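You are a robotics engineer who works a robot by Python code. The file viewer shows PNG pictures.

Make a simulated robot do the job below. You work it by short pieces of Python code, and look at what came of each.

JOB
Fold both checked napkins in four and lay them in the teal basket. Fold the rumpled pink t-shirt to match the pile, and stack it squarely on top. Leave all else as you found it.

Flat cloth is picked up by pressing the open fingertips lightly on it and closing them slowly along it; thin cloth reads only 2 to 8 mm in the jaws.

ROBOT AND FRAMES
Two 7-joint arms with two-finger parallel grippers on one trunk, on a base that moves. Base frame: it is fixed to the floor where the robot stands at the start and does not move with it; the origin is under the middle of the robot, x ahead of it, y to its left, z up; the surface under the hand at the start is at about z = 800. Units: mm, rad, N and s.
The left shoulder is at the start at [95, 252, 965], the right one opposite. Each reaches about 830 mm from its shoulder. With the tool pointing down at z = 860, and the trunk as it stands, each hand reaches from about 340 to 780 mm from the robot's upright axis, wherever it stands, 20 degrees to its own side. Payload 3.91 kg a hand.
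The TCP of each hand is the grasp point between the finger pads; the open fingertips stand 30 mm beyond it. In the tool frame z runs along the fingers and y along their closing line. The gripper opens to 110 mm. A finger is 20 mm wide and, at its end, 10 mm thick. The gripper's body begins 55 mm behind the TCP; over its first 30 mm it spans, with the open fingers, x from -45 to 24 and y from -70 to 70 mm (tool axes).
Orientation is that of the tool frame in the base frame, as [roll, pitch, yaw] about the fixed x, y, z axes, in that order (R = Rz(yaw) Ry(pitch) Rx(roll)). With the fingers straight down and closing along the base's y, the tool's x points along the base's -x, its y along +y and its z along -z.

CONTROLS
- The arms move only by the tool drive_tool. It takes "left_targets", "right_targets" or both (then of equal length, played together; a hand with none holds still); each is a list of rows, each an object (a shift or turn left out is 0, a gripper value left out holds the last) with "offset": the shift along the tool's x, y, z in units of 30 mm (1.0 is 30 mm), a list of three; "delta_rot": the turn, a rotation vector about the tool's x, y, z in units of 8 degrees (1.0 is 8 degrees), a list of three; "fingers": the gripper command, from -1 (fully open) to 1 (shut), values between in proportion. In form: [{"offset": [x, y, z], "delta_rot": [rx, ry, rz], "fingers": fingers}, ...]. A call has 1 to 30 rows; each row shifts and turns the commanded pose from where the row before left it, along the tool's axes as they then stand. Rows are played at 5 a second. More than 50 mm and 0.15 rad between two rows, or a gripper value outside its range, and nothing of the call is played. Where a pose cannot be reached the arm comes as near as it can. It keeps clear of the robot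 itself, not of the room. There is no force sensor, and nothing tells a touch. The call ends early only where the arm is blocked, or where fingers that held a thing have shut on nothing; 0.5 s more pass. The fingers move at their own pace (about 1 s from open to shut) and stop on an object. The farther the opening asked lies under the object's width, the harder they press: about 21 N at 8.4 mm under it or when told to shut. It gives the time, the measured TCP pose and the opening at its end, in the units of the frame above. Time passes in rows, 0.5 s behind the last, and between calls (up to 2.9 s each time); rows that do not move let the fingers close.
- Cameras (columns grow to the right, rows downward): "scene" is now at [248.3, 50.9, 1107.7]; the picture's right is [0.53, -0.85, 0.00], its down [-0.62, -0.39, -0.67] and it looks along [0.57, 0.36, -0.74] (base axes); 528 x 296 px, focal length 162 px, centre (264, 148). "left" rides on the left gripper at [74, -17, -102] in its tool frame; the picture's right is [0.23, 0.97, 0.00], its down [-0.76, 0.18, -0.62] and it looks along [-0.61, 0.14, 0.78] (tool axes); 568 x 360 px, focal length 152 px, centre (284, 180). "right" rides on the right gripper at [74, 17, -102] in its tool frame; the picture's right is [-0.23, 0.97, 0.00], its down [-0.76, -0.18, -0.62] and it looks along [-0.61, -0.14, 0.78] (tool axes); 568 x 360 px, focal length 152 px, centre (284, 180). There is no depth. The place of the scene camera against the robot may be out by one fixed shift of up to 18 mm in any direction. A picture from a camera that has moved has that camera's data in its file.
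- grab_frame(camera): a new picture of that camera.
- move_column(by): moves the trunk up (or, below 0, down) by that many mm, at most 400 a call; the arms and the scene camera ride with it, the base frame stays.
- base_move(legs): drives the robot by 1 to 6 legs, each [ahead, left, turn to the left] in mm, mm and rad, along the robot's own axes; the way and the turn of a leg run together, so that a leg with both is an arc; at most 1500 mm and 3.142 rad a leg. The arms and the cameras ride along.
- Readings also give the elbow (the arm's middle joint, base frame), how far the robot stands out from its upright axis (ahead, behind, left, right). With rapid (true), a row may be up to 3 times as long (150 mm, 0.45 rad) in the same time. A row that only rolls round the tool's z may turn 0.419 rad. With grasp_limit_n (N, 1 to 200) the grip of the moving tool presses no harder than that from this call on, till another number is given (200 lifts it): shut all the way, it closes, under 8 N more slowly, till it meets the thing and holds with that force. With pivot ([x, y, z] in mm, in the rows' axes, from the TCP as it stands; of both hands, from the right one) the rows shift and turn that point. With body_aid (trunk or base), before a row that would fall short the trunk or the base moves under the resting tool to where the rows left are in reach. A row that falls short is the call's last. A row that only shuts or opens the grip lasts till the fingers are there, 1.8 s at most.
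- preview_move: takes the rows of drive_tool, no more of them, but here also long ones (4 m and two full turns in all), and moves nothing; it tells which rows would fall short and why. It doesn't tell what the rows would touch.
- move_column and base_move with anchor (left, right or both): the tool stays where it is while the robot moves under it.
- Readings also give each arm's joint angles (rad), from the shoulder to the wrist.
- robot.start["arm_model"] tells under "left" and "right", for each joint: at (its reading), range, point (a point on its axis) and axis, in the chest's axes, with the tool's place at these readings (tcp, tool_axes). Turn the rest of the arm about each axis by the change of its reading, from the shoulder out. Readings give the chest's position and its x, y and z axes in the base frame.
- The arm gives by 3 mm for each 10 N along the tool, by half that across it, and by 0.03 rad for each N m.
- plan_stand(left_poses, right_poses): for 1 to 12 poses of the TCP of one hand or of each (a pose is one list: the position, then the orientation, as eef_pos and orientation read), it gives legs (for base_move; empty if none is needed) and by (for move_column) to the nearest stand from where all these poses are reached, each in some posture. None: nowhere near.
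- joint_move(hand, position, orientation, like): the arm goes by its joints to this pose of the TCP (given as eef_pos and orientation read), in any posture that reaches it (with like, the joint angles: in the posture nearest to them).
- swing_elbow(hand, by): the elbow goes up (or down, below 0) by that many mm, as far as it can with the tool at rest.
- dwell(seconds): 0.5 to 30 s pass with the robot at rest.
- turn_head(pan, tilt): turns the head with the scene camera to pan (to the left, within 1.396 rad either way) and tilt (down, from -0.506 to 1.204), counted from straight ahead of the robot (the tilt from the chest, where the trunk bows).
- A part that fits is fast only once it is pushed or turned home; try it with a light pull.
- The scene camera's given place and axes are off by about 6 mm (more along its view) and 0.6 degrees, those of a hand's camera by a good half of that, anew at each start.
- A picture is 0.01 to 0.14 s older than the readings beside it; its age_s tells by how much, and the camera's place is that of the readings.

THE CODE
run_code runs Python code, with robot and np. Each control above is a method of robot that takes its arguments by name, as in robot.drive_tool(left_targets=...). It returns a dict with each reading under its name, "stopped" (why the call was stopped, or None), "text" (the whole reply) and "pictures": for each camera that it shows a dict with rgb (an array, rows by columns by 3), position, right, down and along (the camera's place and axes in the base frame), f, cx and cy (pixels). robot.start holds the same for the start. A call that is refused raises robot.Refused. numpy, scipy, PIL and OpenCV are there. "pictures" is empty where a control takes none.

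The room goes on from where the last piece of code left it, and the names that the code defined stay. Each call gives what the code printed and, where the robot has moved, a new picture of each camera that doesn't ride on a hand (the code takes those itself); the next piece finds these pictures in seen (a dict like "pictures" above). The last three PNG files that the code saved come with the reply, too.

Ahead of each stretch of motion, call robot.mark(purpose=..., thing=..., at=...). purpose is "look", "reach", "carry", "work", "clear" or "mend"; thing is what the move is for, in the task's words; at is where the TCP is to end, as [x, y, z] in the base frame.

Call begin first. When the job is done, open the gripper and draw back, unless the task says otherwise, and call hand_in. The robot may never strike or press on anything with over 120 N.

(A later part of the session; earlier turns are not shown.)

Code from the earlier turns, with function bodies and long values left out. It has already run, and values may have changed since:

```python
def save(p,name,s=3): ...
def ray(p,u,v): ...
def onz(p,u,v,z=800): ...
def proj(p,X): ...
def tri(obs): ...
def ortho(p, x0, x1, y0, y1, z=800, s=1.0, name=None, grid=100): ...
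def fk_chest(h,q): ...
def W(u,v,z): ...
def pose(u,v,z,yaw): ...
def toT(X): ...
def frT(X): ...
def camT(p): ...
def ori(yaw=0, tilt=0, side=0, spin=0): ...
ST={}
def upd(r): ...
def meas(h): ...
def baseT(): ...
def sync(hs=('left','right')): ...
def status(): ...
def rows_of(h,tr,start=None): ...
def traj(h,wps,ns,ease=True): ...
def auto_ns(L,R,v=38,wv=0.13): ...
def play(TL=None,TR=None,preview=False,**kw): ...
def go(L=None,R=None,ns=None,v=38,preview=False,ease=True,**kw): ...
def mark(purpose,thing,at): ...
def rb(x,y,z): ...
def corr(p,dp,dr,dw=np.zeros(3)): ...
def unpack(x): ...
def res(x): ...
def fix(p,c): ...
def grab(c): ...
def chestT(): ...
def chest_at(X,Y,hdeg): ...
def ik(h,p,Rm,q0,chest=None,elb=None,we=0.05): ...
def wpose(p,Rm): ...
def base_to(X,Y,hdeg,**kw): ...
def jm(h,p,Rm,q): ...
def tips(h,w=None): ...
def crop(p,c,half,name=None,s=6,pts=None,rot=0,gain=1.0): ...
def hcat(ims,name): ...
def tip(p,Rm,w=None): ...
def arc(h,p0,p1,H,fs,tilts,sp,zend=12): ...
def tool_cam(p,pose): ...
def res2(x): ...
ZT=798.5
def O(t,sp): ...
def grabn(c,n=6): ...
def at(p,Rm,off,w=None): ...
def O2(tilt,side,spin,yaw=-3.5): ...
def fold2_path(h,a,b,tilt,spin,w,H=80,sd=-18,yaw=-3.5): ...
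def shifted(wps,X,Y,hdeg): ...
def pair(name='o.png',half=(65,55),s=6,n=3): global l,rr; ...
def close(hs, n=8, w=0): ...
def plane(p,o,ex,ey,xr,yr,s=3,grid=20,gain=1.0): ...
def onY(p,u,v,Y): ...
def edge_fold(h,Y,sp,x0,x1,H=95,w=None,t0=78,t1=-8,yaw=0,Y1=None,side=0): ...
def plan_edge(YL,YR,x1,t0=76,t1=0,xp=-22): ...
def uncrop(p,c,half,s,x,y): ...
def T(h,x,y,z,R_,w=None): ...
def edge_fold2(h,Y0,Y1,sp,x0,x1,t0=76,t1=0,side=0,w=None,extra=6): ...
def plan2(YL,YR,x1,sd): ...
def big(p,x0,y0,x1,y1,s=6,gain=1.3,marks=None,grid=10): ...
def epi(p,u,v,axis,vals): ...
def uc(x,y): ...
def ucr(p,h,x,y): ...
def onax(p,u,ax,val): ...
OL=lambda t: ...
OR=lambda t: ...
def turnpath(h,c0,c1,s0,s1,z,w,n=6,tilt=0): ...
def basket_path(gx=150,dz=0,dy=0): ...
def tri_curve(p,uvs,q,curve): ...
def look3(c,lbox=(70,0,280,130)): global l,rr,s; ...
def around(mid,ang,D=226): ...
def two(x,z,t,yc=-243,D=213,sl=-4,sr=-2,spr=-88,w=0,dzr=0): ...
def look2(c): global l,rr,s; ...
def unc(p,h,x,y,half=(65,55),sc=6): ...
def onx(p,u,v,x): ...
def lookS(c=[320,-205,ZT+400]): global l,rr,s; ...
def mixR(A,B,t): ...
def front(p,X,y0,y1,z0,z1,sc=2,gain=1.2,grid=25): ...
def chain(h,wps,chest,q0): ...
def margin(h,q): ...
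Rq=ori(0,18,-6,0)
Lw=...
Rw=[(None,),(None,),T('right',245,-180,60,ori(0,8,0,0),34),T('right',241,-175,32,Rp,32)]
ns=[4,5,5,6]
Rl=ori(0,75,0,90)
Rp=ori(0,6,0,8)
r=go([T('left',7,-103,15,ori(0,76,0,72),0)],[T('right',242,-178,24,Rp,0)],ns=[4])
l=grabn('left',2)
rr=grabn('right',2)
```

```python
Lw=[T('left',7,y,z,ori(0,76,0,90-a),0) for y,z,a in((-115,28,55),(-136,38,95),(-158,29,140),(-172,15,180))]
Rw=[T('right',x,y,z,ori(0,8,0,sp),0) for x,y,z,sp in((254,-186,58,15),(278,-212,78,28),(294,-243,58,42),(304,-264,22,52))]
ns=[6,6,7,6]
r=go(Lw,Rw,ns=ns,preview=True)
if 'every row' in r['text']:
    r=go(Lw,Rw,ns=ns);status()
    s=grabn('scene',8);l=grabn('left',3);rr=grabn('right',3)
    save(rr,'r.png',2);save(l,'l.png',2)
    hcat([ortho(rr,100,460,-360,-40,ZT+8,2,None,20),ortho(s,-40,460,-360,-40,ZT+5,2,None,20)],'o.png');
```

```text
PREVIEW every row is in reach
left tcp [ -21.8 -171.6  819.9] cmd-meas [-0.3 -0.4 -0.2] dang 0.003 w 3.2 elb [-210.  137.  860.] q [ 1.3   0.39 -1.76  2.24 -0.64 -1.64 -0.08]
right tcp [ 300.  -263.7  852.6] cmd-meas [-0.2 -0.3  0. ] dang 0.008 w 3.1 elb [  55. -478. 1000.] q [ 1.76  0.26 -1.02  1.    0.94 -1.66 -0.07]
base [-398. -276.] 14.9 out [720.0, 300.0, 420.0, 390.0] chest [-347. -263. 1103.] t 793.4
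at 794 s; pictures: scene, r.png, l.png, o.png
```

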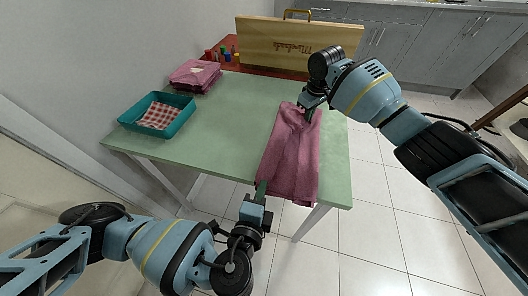

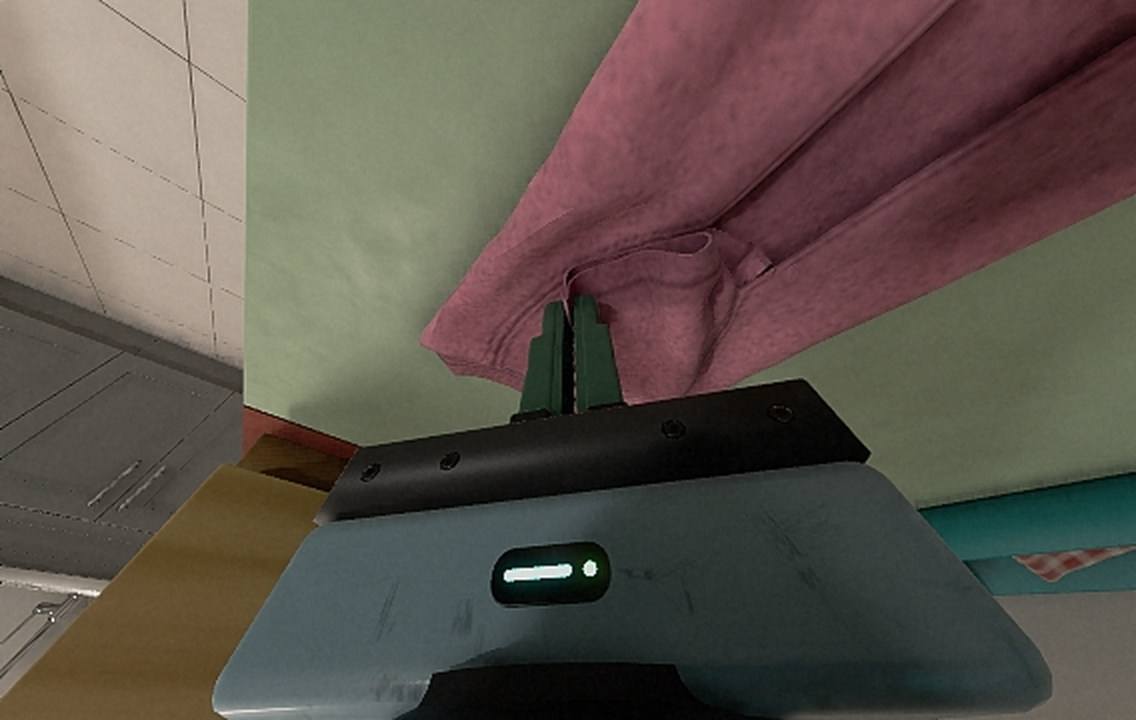

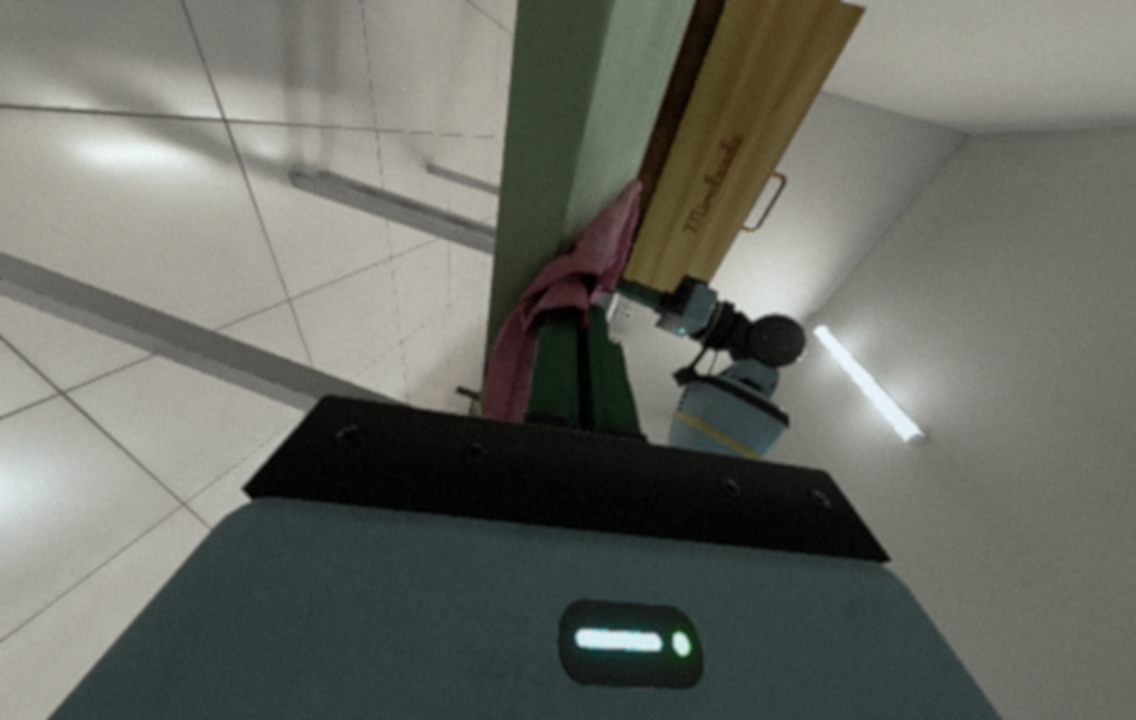

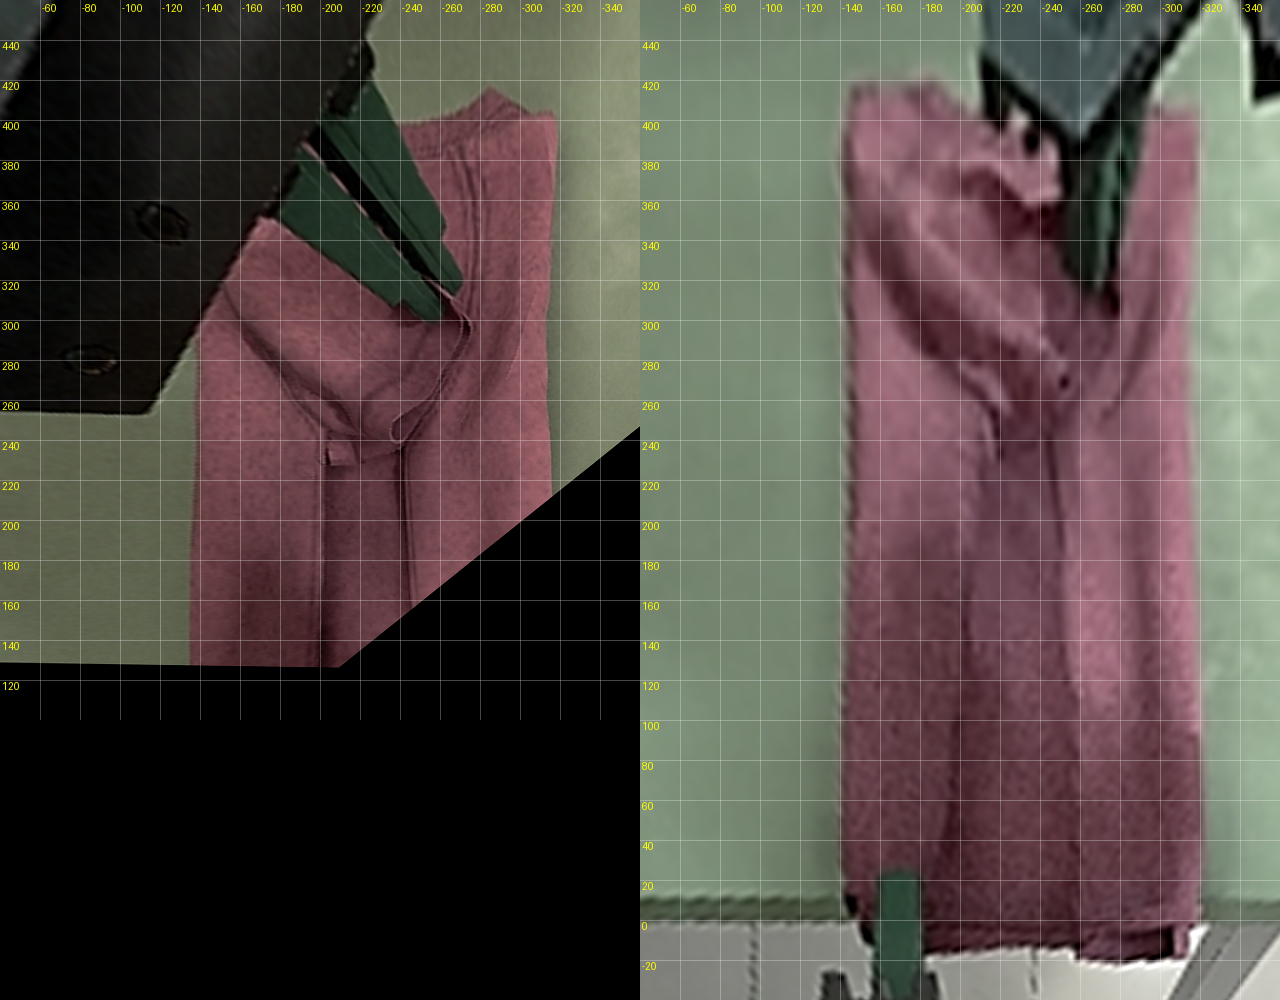

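```python
Rp=ori(0,8,0,54)
Rw=[T('right',307,-269,16,Rp,0),T('right',307,-269,15.6,Rp,15),T('right',321,-279,17,ori(0,10,0,54),15),T('right',321,-280,55,ori(0,10,0,54),20),T('right',300,-300,130,ori(0,12,0,70),42)]
Rl=ori(0,76,0,-90)
Lw=[T('left',7,-174,14.5,Rl,0),(None,),(None,),(None,),(None,)]
ns=[2,3,4,3,4]
r=go(Lw,Rw,ns=ns,preview=True)
if 'every row' in r['text']:
    mark('clear','t-shirt sleeve and hem',[294,-300,960])
    r=go(Lw,Rw,ns=ns)
    r=go([T('left',7,-174,14,Rl,15),T('left',-34,-174,14,Rl,17),T('left',-50,-170,45,ori(0,70,0,-90),30)],None,ns=[4,5,3]);status()
    s=grabn('scene',8);l=grabn('left',3);rr=grabn('right',3)
    save(rr,'r.png',2);save(l,'l.png',2)
    hcat([ortho(rr,100,460,-360,-40,ZT+8,2,None,20),ortho(s,-40,460,-360,-40,ZT+5,2,None,20)],'o.png');
```

```text
PREVIEW every row is in reach
left tcp [ -78.4 -169.4  852.8] cmd-meas [ 0.2 -0.6 -0.1] dang 0.006 w 30.1 elb [-237.  128.  835.] q [ 1.18  0.38 -1.7   2.46 -0.64 -1.8  -0.29]
right tcp [ 293.7 -299.2  960.5] cmd-meas [ 0.1 -0.8 -0.3] dang 0.003 w 42.0 elb [  64. -521. 1045.] q [ 1.9   0.39 -1.01  1.22  1.03 -1.81 -0.32]
base [-398. -276.] 14.9 out [710.0, 300.0, 420.0, 440.0] chest [-347. -262. 1103.] t 800.5
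at 800 s; pictures: scene, r.png, l.png, o.png
```

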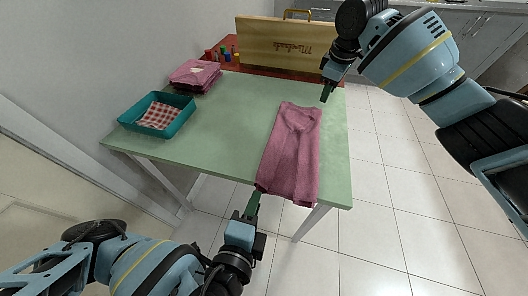

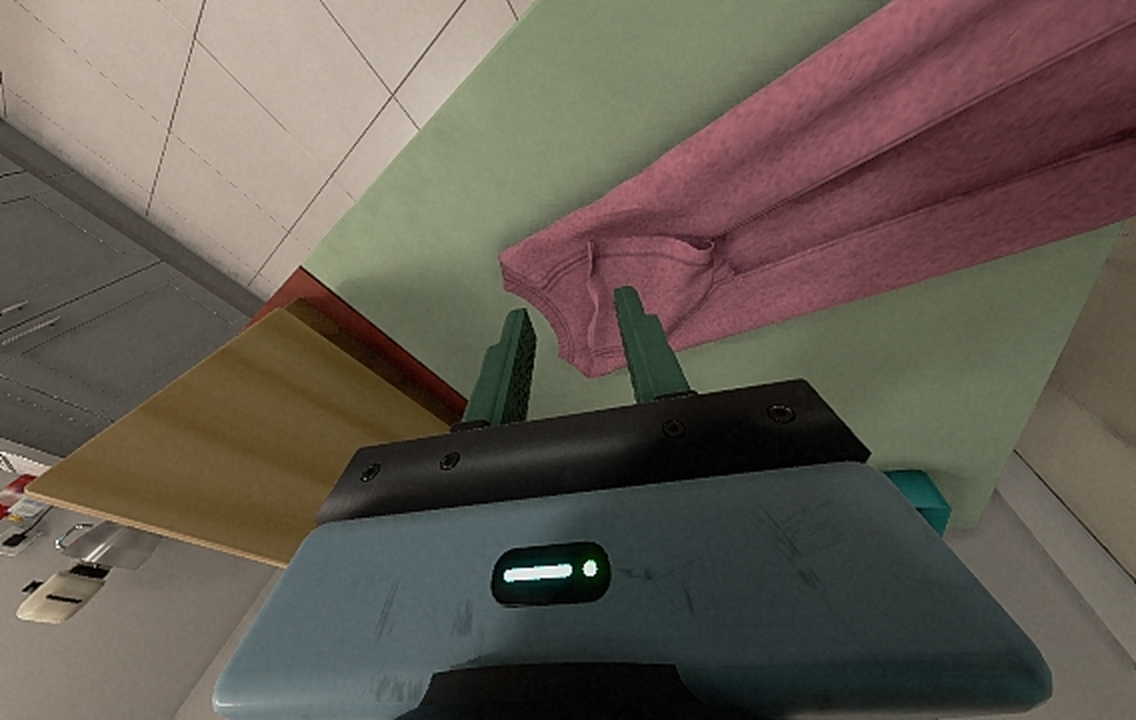

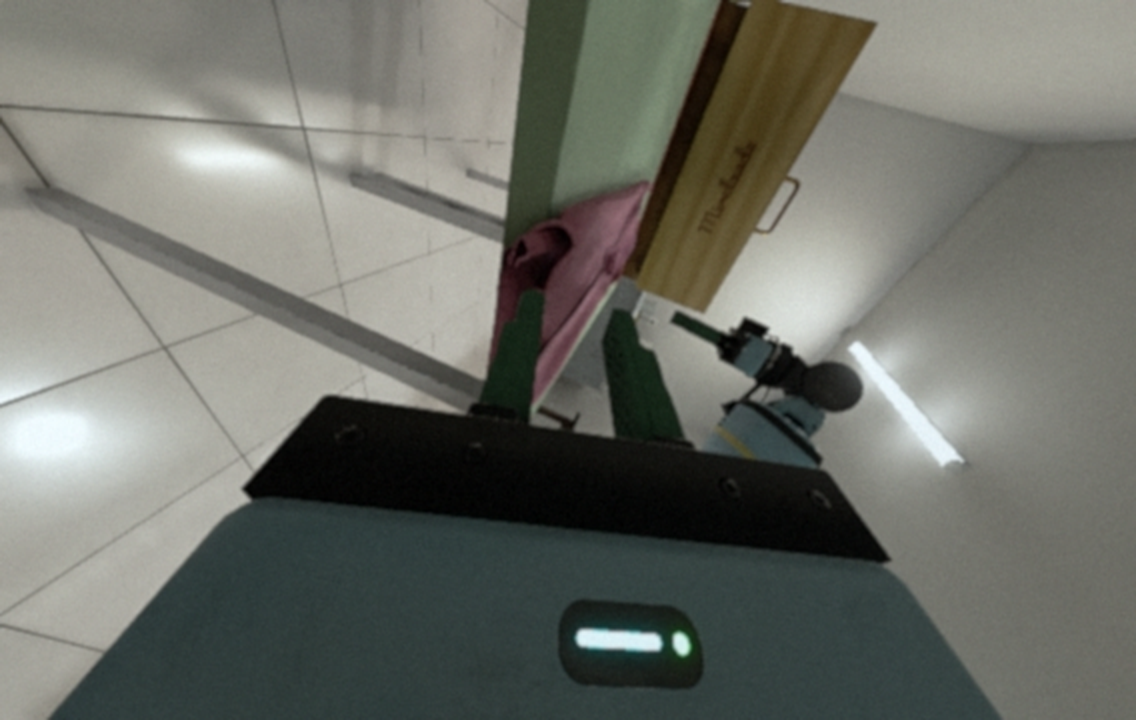

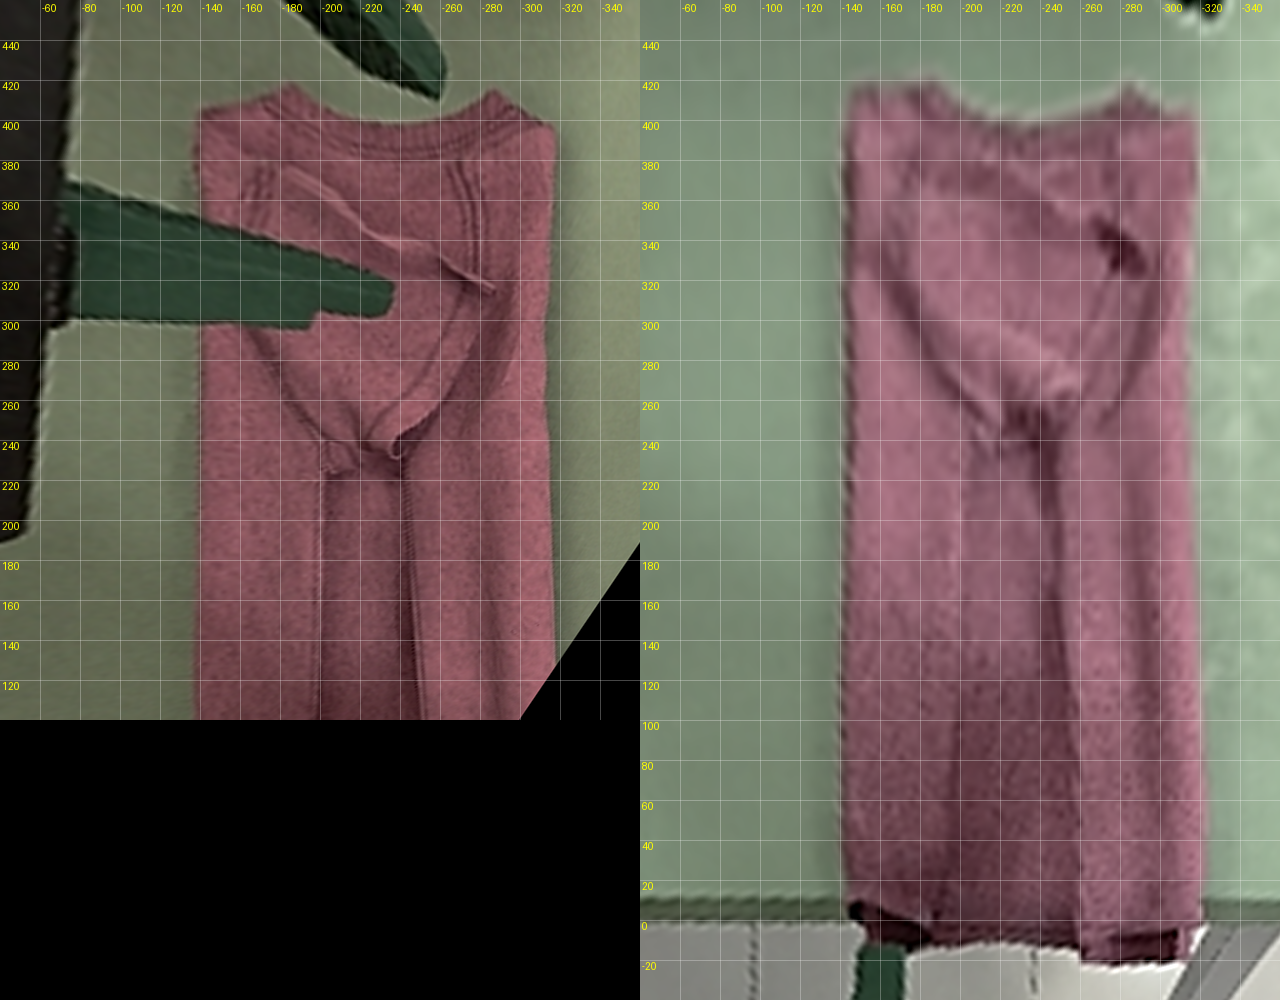

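```python
bx,by=-280,-230
Lp=shifted([T('left',385,-160,95,ori(0,4,0,-90),42)],bx,by,0)
Rp_=shifted([T('right',385,-298,95,ori(0,4,0,90),42)],bx,by,0)
Lw=[T('left',20,-110,130,ori(5,45,0,-90),36)]+Lp
Rw=[T('right',290,-250,120,ori(8,8,0,80),42)]+Rp_
r=go(Lw,Rw,ns=[7,10],preview=True)
if 'every row' in r['text']:
    mark('reach','t-shirt shoulders',[388,-230,830])
    r=go(Lw,Rw,ns=[7,10]);status()
    r=base_to(bx,by,0);status()
    s=grabn('scene',8);l=grabn('left',3);rr=grabn('right',3)
    hcat([ortho(l,260,460,-340,-110,ZT+6,3,None,20),ortho(rr,260,460,-340,-110,ZT+6,3,None,20)],'r.png')
    ortho(s,-40,460,-360,-80,ZT+5,2,'o.png',20);
```

```text
PREVIEW left hand would fall short: row 3, 4, 5 (row 3: joint 4 at its end (1 is at the shoulder); short by 22.0 mm and 0.07 rad; another posture of the arm reaches the last pose; with body_aid the robot looks for a place from which the rows are in reach)
at 800 s; pictures: scene
```

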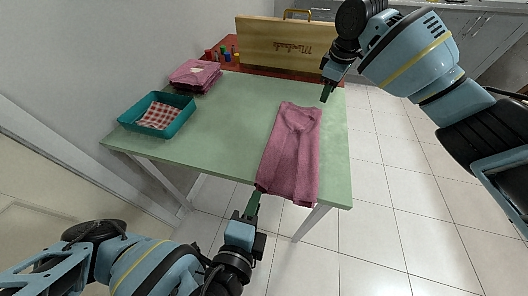

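```python
Lw=[T('left',50,-170,110,ori(3,50,0,-90),36)]+Lp
r=go(Lw,Rw,ns=[7,10],preview=True)
if 'every row' in r['text']:
    mark('reach','t-shirt shoulders',[388,-230,830])
    r=go(Lw,Rw,ns=[7,10]);status()
    r=base_to(bx,by,0);status()
    s=grabn('scene',8);l=grabn('left',3);rr=grabn('right',3)
    hcat([ortho(l,260,460,-340,-110,ZT+6,3,None,20),ortho(rr,260,460,-340,-110,ZT+6,3,None,20)],'r.png')
    ortho(s,-40,460,-360,-80,ZT+5,2,'o.png',20);
```

```text
PREVIEW every row is in reach
left tcp [225.6 -36.7 923.2] cmd-meas [-0.7 -0.6 -0.9] dang 0.007 w 42.1 elb [ -72.   47. 1032.] q [ 1.86 -0.01 -0.84  0.84  0.83 -1.84 -0.95]
right tcp [ 260.4 -169.6  925.7] cmd-meas [ 0.1 -1.   0.1] dang 0.004 w 42.0 elb [  53. -406. 1059.] q [ 1.96  0.05 -1.13  0.84  1.12 -1.74 -0.87]
base [-398. -276.] 14.9 out [720.0, 300.0, 320.0, 320.0] chest [-347. -262. 1103.] t 804.4
base stop: None
left tcp [ 386.5 -159.5  922.1] cmd-meas [0. 0. 0.] dang 0.000 w 42.1 elb [ 119.   -2. 1031.] q [ 1.85 -0.   -0.84  0.84  0.83 -1.84 -0.95]
right tcp [ 386.  -297.   925.7] cmd-meas [0. 0. 0.] dang 0.000 w 42.0 elb [ 125. -472. 1059.] q [ 1.96  0.05 -1.12  0.84  1.12 -1.74 -0.87]
base [-281. -232.] -0.2 out [720.0, 300.0, 320.0, 320.0] chest [-225. -230. 1103.] t 806.0
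at 806 s; pictures: scene, r.png, o.png
```

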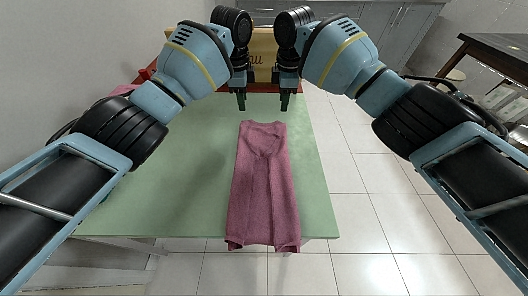

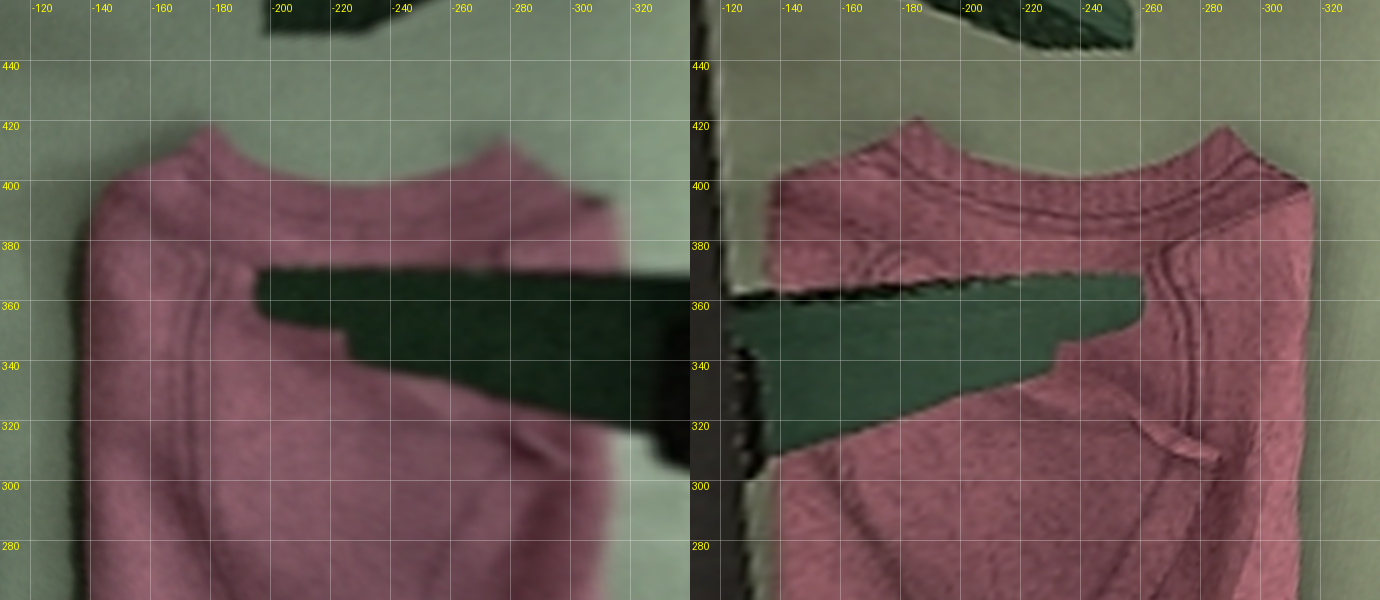

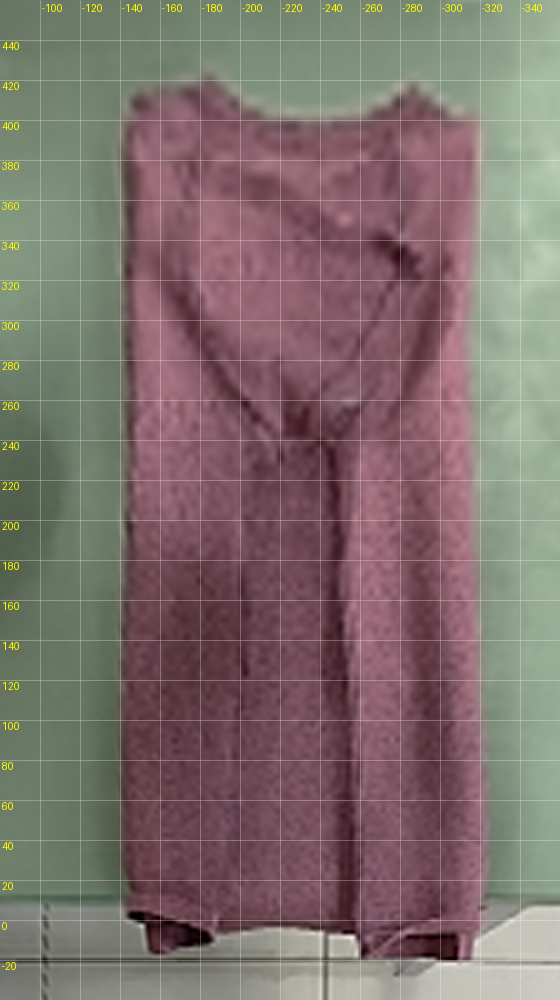

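```python
def sh(x,z,t,w,yl=-159,yr=-298): return T('left',x,yl,z,ori(0,t,0,-90),w),T('right',x,yr,z,ori(0,t,0,90),w)
def both(seq): 
    a=[sh(*q) for q in seq];return [x[0] for x in a],[x[1] for x in a]
Lw,Rw=both([(390,28,-5,47),(390,1.3,-6,47)])
L2,R2=both([(372,2.0,-6,0),(371.5,2.3,-6,0)])
r=go(Lw+L2,Rw+R2,ns=[5,5,11,3],preview=True)
if 'every row' in r['text']:
    r=go(Lw,Rw,ns=[5,5]);status()
    l=grabn('left',2);rr=grabn('right',2)
    hcat([big(l,215,90,355,200,s=5,gain=1.7),big(rr,215,90,355,200,s=5,gain=1.5)],'a.png')
    r=go(L2,R2,ns=[11,3],ease=False);print(ST['left_grip_width'],ST['right_grip_width'])
    l=grabn('left',2);rr=grabn('right',2)
    hcat([big(l,215,90,355,200,s=5,gain=1.7),big(rr,215,90,355,200,s=5,gain=1.5)],'b.png')
```

```text
PREVIEW left hand would fall short: row 6, 9 (row 6: the arm is stretched; short by 7.0 mm and 0.0 rad; another posture of the arm reaches the last pose; with body_aid the robot looks for a place from which the rows are in reach)
right hand would fall short: row 8 (row 8: the arm is stretched; short by 6.0 mm and 0.0 rad; another posture of the arm reaches the last pose; with body_aid the robot looks for a place from which the rows are in reach)
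at 806 s; pictures: scene
```

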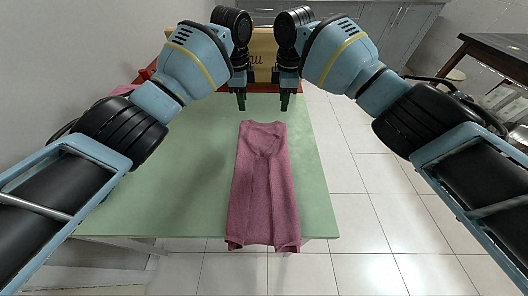

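```python
r=base_to(-250,-231,0)
r=go(Lw+L2,Rw+R2,ns=[5,5,11,3],preview=True)
if 'every row' in r['text']:
    r=go(Lw,Rw,ns=[5,5]);status()
    l=grabn('left',2);rr=grabn('right',2)
    hcat([big(l,215,90,355,200,s=5,gain=1.7),big(rr,215,90,355,200,s=5,gain=1.5)],'a.png')
    r=go(L2,R2,ns=[11,3],ease=False);print(ST['left_grip_width'],ST['right_grip_width'])
    l=grabn('left',2);rr=grabn('right',2)
    hcat([big(l,215,90,355,200,s=5,gain=1.7),big(rr,215,90,355,200,s=5,gain=1.5)],'b.png')
```

```text
base stop: None
PREVIEW every row is in reach
left tcp [ 392.2 -159.7  830.7] cmd-meas [ 0.9  0.7 -2.2] dang 0.006 w 48.1 elb [140. -16. 998.] q [ 1.75 -0.05 -0.85  0.7   0.84 -1.8  -1.  ]
right tcp [ 391.8 -297.9  834.3] cmd-meas [ 1.3 -0.1 -2.3] dang 0.007 w 45.0 elb [ 148. -458. 1016.] q [ 1.83  0.02 -1.13  0.72  1.13 -1.72 -0.93]
base [-250. -227.] 0.2 out [720.0, 300.0, 320.0, 320.0] chest [-195. -229. 1103.] t 809.6
4.4 6.7
at 813 s; pictures: scene, a.png, b.png
```

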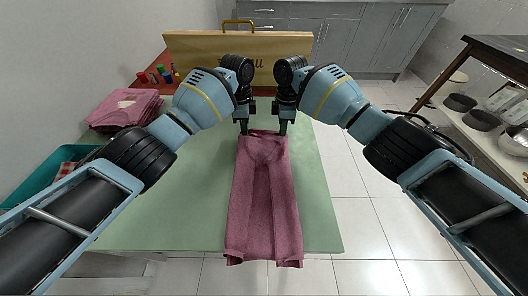

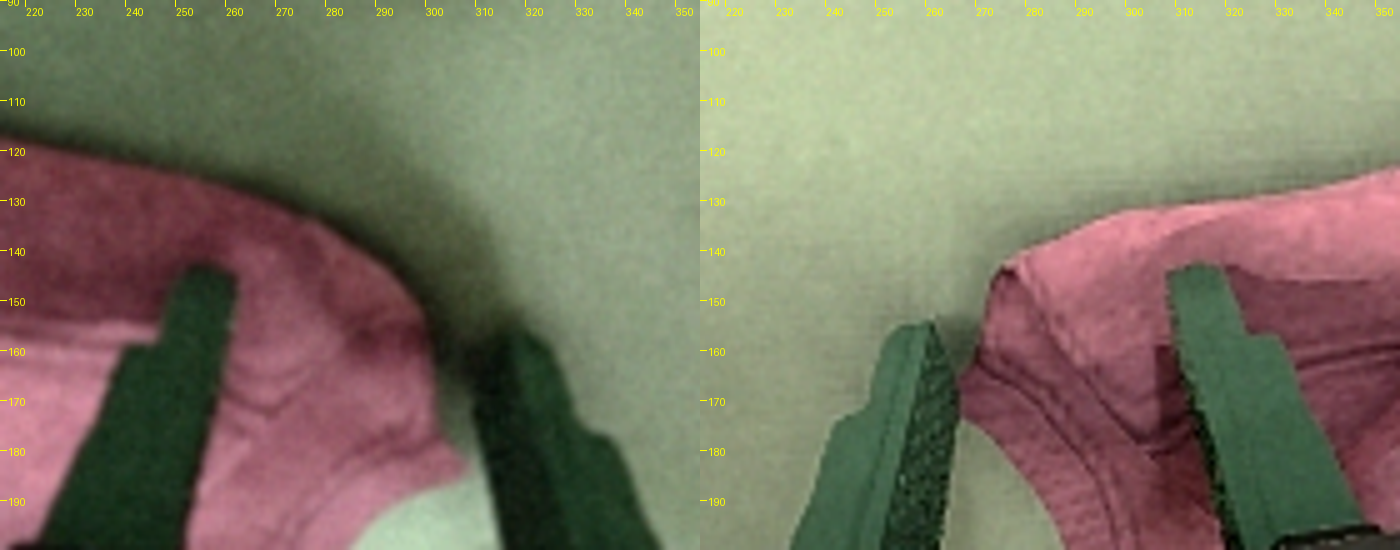

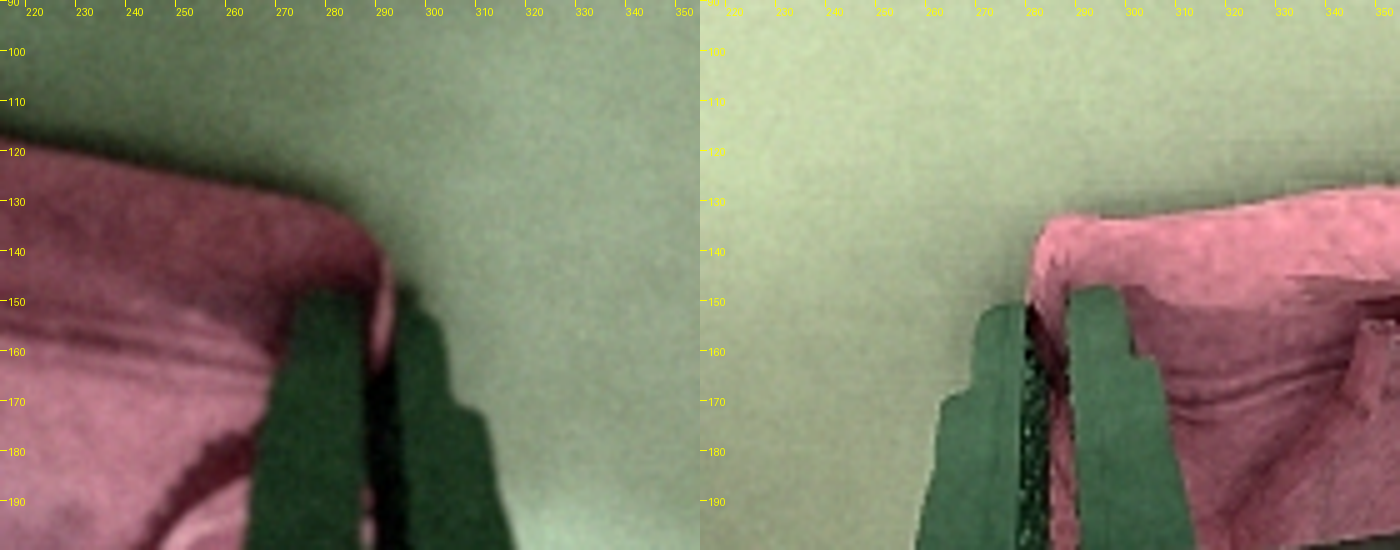

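```python
Lw,Rw=both([(366,26,-5,0),(326,92,0,0),(268,146,8,0),(202,172,16,0)])
ns=[4,6,6,6]
r=go(Lw,Rw,ns=ns,preview=True)
if 'every row' in r['text']:
    mark('work','t-shirt, folded in half',[-12,-229,832])
    r=go(Lw,Rw,ns=ns);status()
    s=grabn('scene',4);l=grabn('left',2);rr=grabn('right',2)
    crop(s,[130,-229,ZT+50],(75,95),'s.png',s=6,gain=1.2);save(l,'l.png',2);save(rr,'r.png',2)
```

```text
PREVIEW every row is in reach
left tcp [ 193.3 -158.8  999.2] cmd-meas [ 0.4 -0.2 -1. ] dang 0.006 w 4.2 elb [ 132.  145. 1124.] q [ 2.18  0.46 -1.37  2.08  1.47 -1.75  0.02]
right tcp [ 192.6 -298.4 1002.8] cmd-meas [ 1.1  0.4 -1.1] dang 0.004 w 4.2 elb [ 133. -601. 1126.] q [ 2.19  0.46 -1.36  2.07  1.48 -1.76  0.02]
base [-250. -227.] 0.2 out [480.0, 300.0, 440.0, 440.0] chest [-195. -228. 1103.] t 817.6
at 818 s; pictures: scene, s.png, l.png, r.png
```

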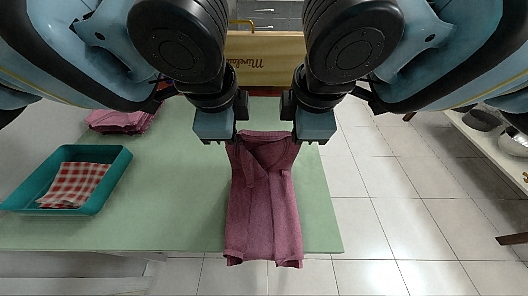

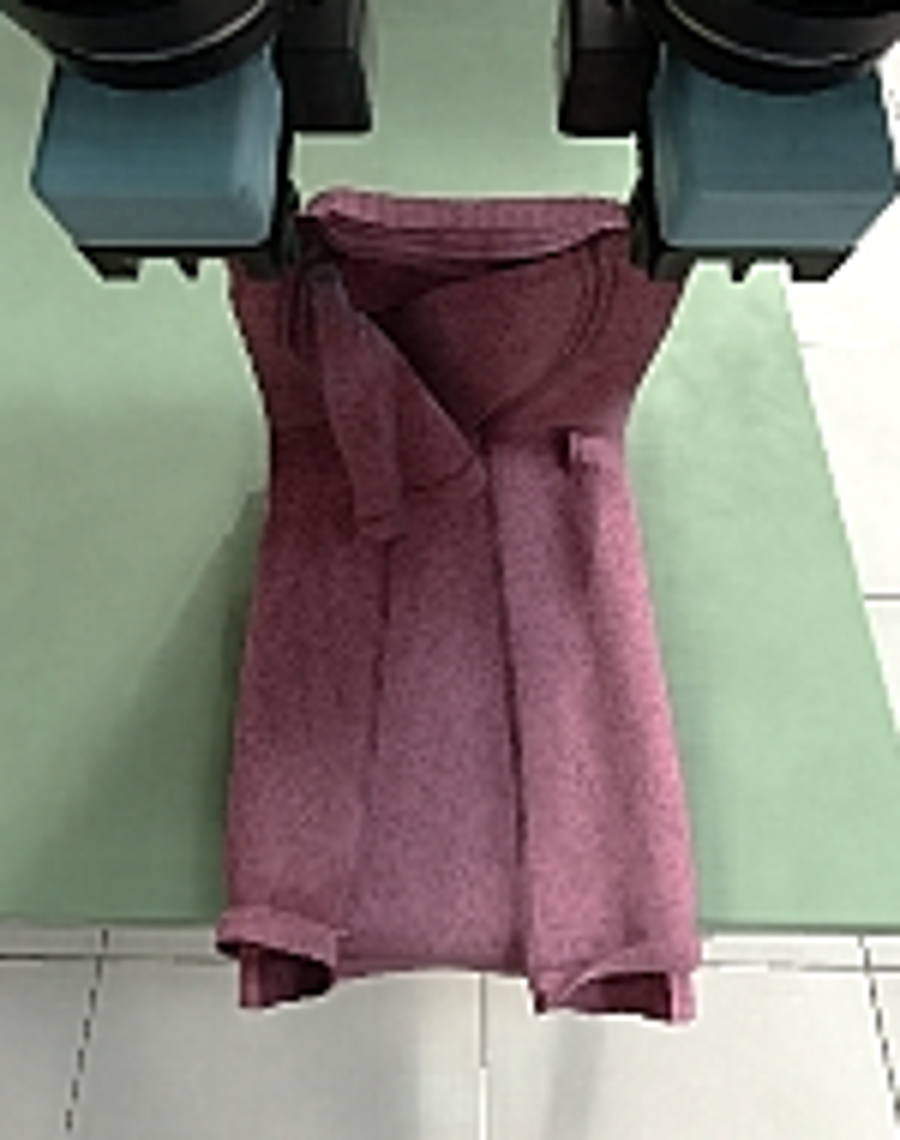

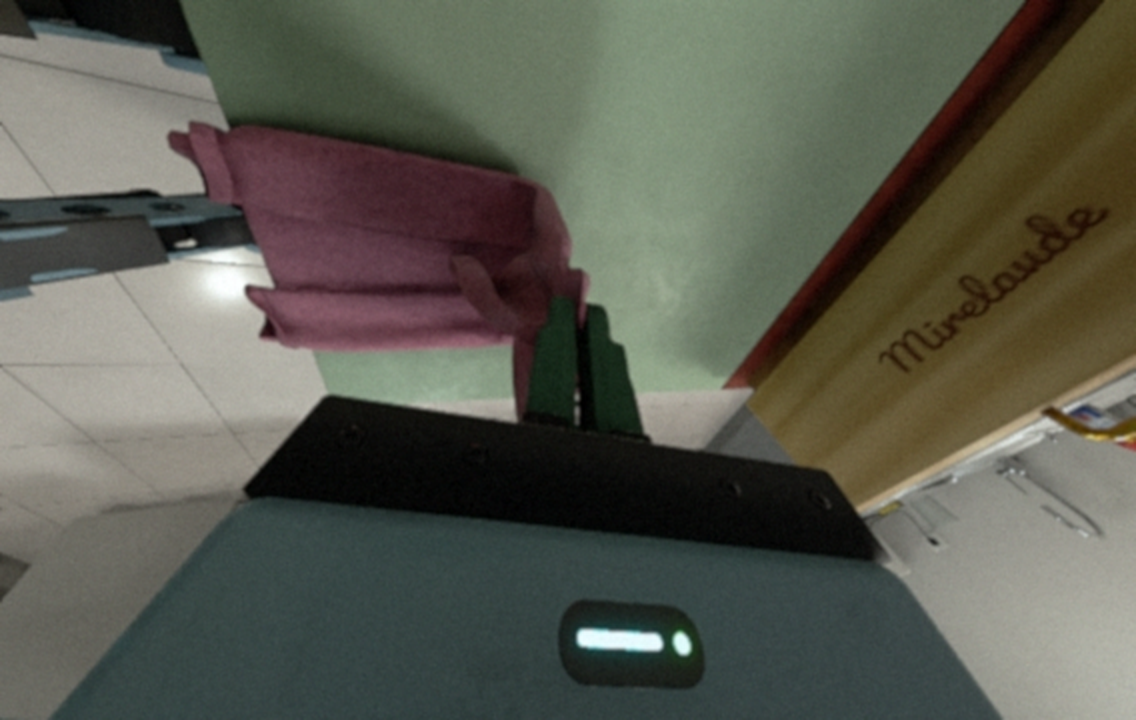

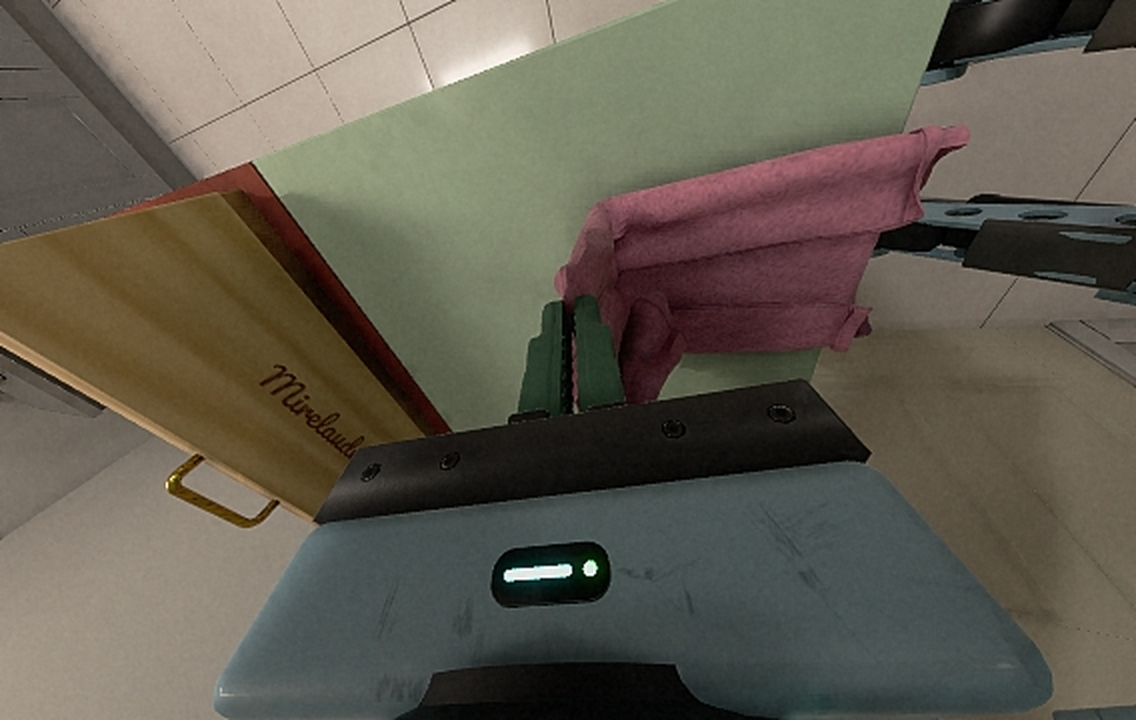

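```python
p0=[meas(h)[0].copy() for h in('left','right')]
r=base_to(-450,-229,0,anchor='both');status();print([(meas(h)[0]-p).round(1) for h,p in zip(('left','right'),p0)])
Lw,Rw=both([(140,146,28,0),(80,98,45,0),(42,58,60,0)])
ns=[6,6,5]
r=go(Lw,Rw,ns=ns,preview=True)
if 'every row' in r['text']:
    r=go(Lw,Rw,ns=ns);status()
    s=grabn('scene',6);l=grabn('left',2);rr=grabn('right',2)
    crop(s,[90,-229,ZT+30],(60,60),'s.png',s=8,gain=1.2);save(l,'l.png',2);save(rr,'r.png',2)
```

```text
base stop: None
left tcp [ 194.8 -158.   998.5] cmd-meas [0. 0. 0.] dang 0.000 w 4.2 elb [ -48.   79. 1121.] q [ 2.17  0.26 -1.41  1.25  1.34 -1.61 -0.61]
right tcp [ 196.1 -295.9 1002.4] cmd-meas [0. 0. 0.] dang 0.000 w 4.2 elb [ -46. -533. 1124.] q [ 2.18  0.24 -1.4   1.23  1.35 -1.61 -0.61]
base [-449. -233.] 0.1 out [680.0, 300.0, 380.0, 380.0] chest [-392. -231. 1102.] t 822.9
[array([ 1.5,  0.8, -0.7]), array([ 3.5,  2.5, -0.4])]
PREVIEW every row is in reach
left tcp [  15.5 -158.9  870.8] cmd-meas [ 0.5 -0.1 -0.4] dang 0.004 w 4.1 elb [ -70.  134. 1022.] q [ 1.9   0.43 -1.86  2.31  0.2  -1.8   0.31]
right tcp [  15.5 -298.2  874.1] cmd-meas [ 0.5  0.2 -0.2] dang 0.005 w 4.2 elb [ -64. -590. 1030.] q [ 1.93  0.41 -1.87  2.3   0.23 -1.8   0.34]
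base [-449. -233.] 0.1 out [500.0, 300.0, 430.0, 430.0] chest [-393. -231. 1103.] t 827.0
at 828 s; pictures: scene, s.png, l.png, r.png
```

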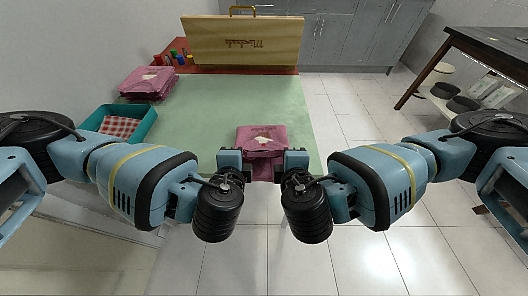

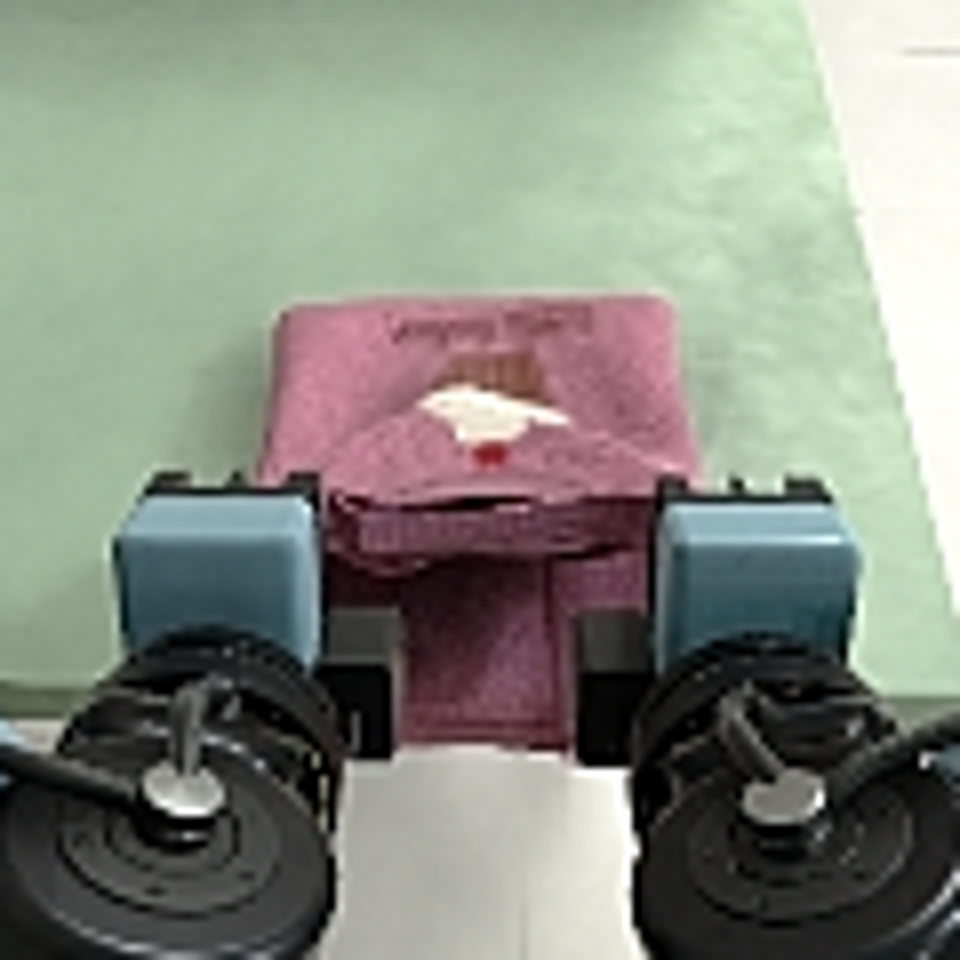

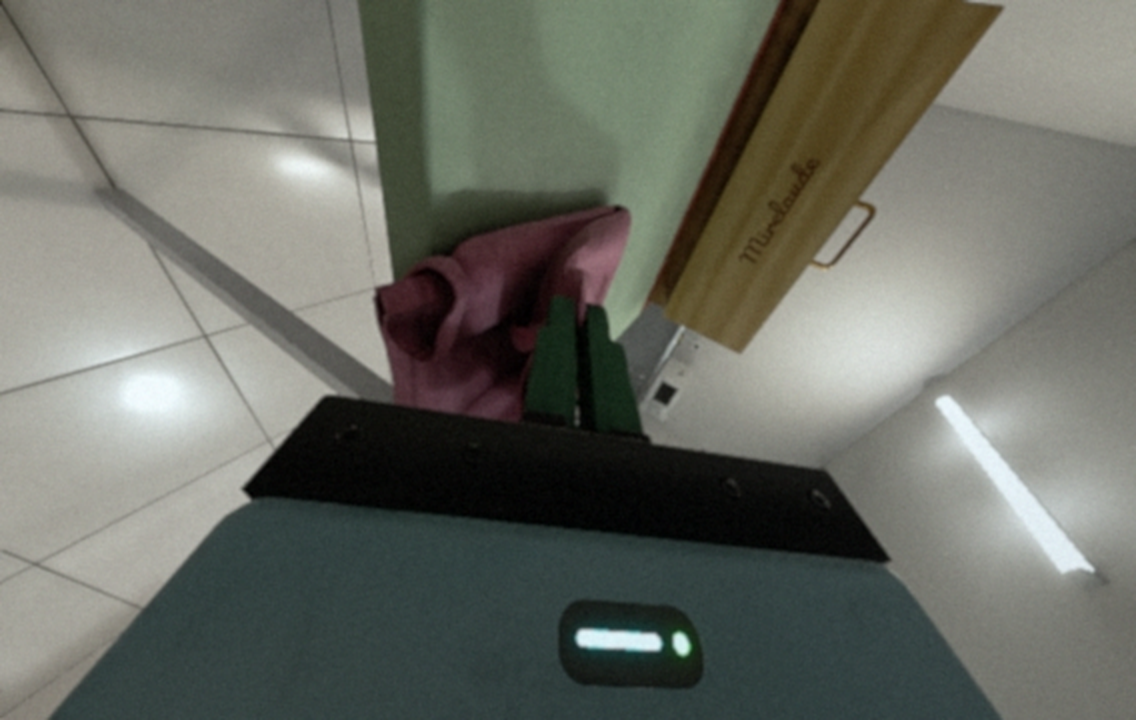

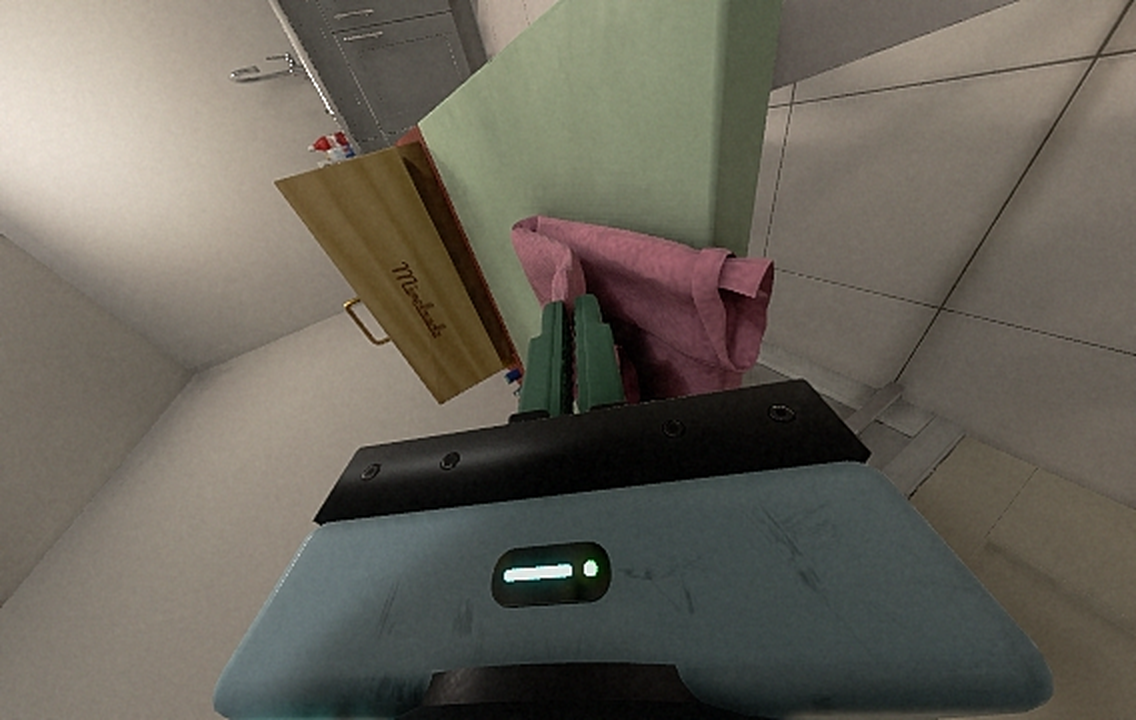

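```python
hcat([ortho(s,-40,260,-340,-120,ZT+20,3,None,20),ortho(s,320,620,180,400,ZT+55,3,None,20)],'o.png')
big(rr,235,95,400,200,s=7,gain=1.4,marks=[([x,-318,ZT+z],f'{x},{z}') for x in(12,180,200,220) for z in(0,30)]+[([-15,-318,ZT-10],'h')]).save('r.png')
```

```text
at 828 s; pictures: o.png, r.png
```

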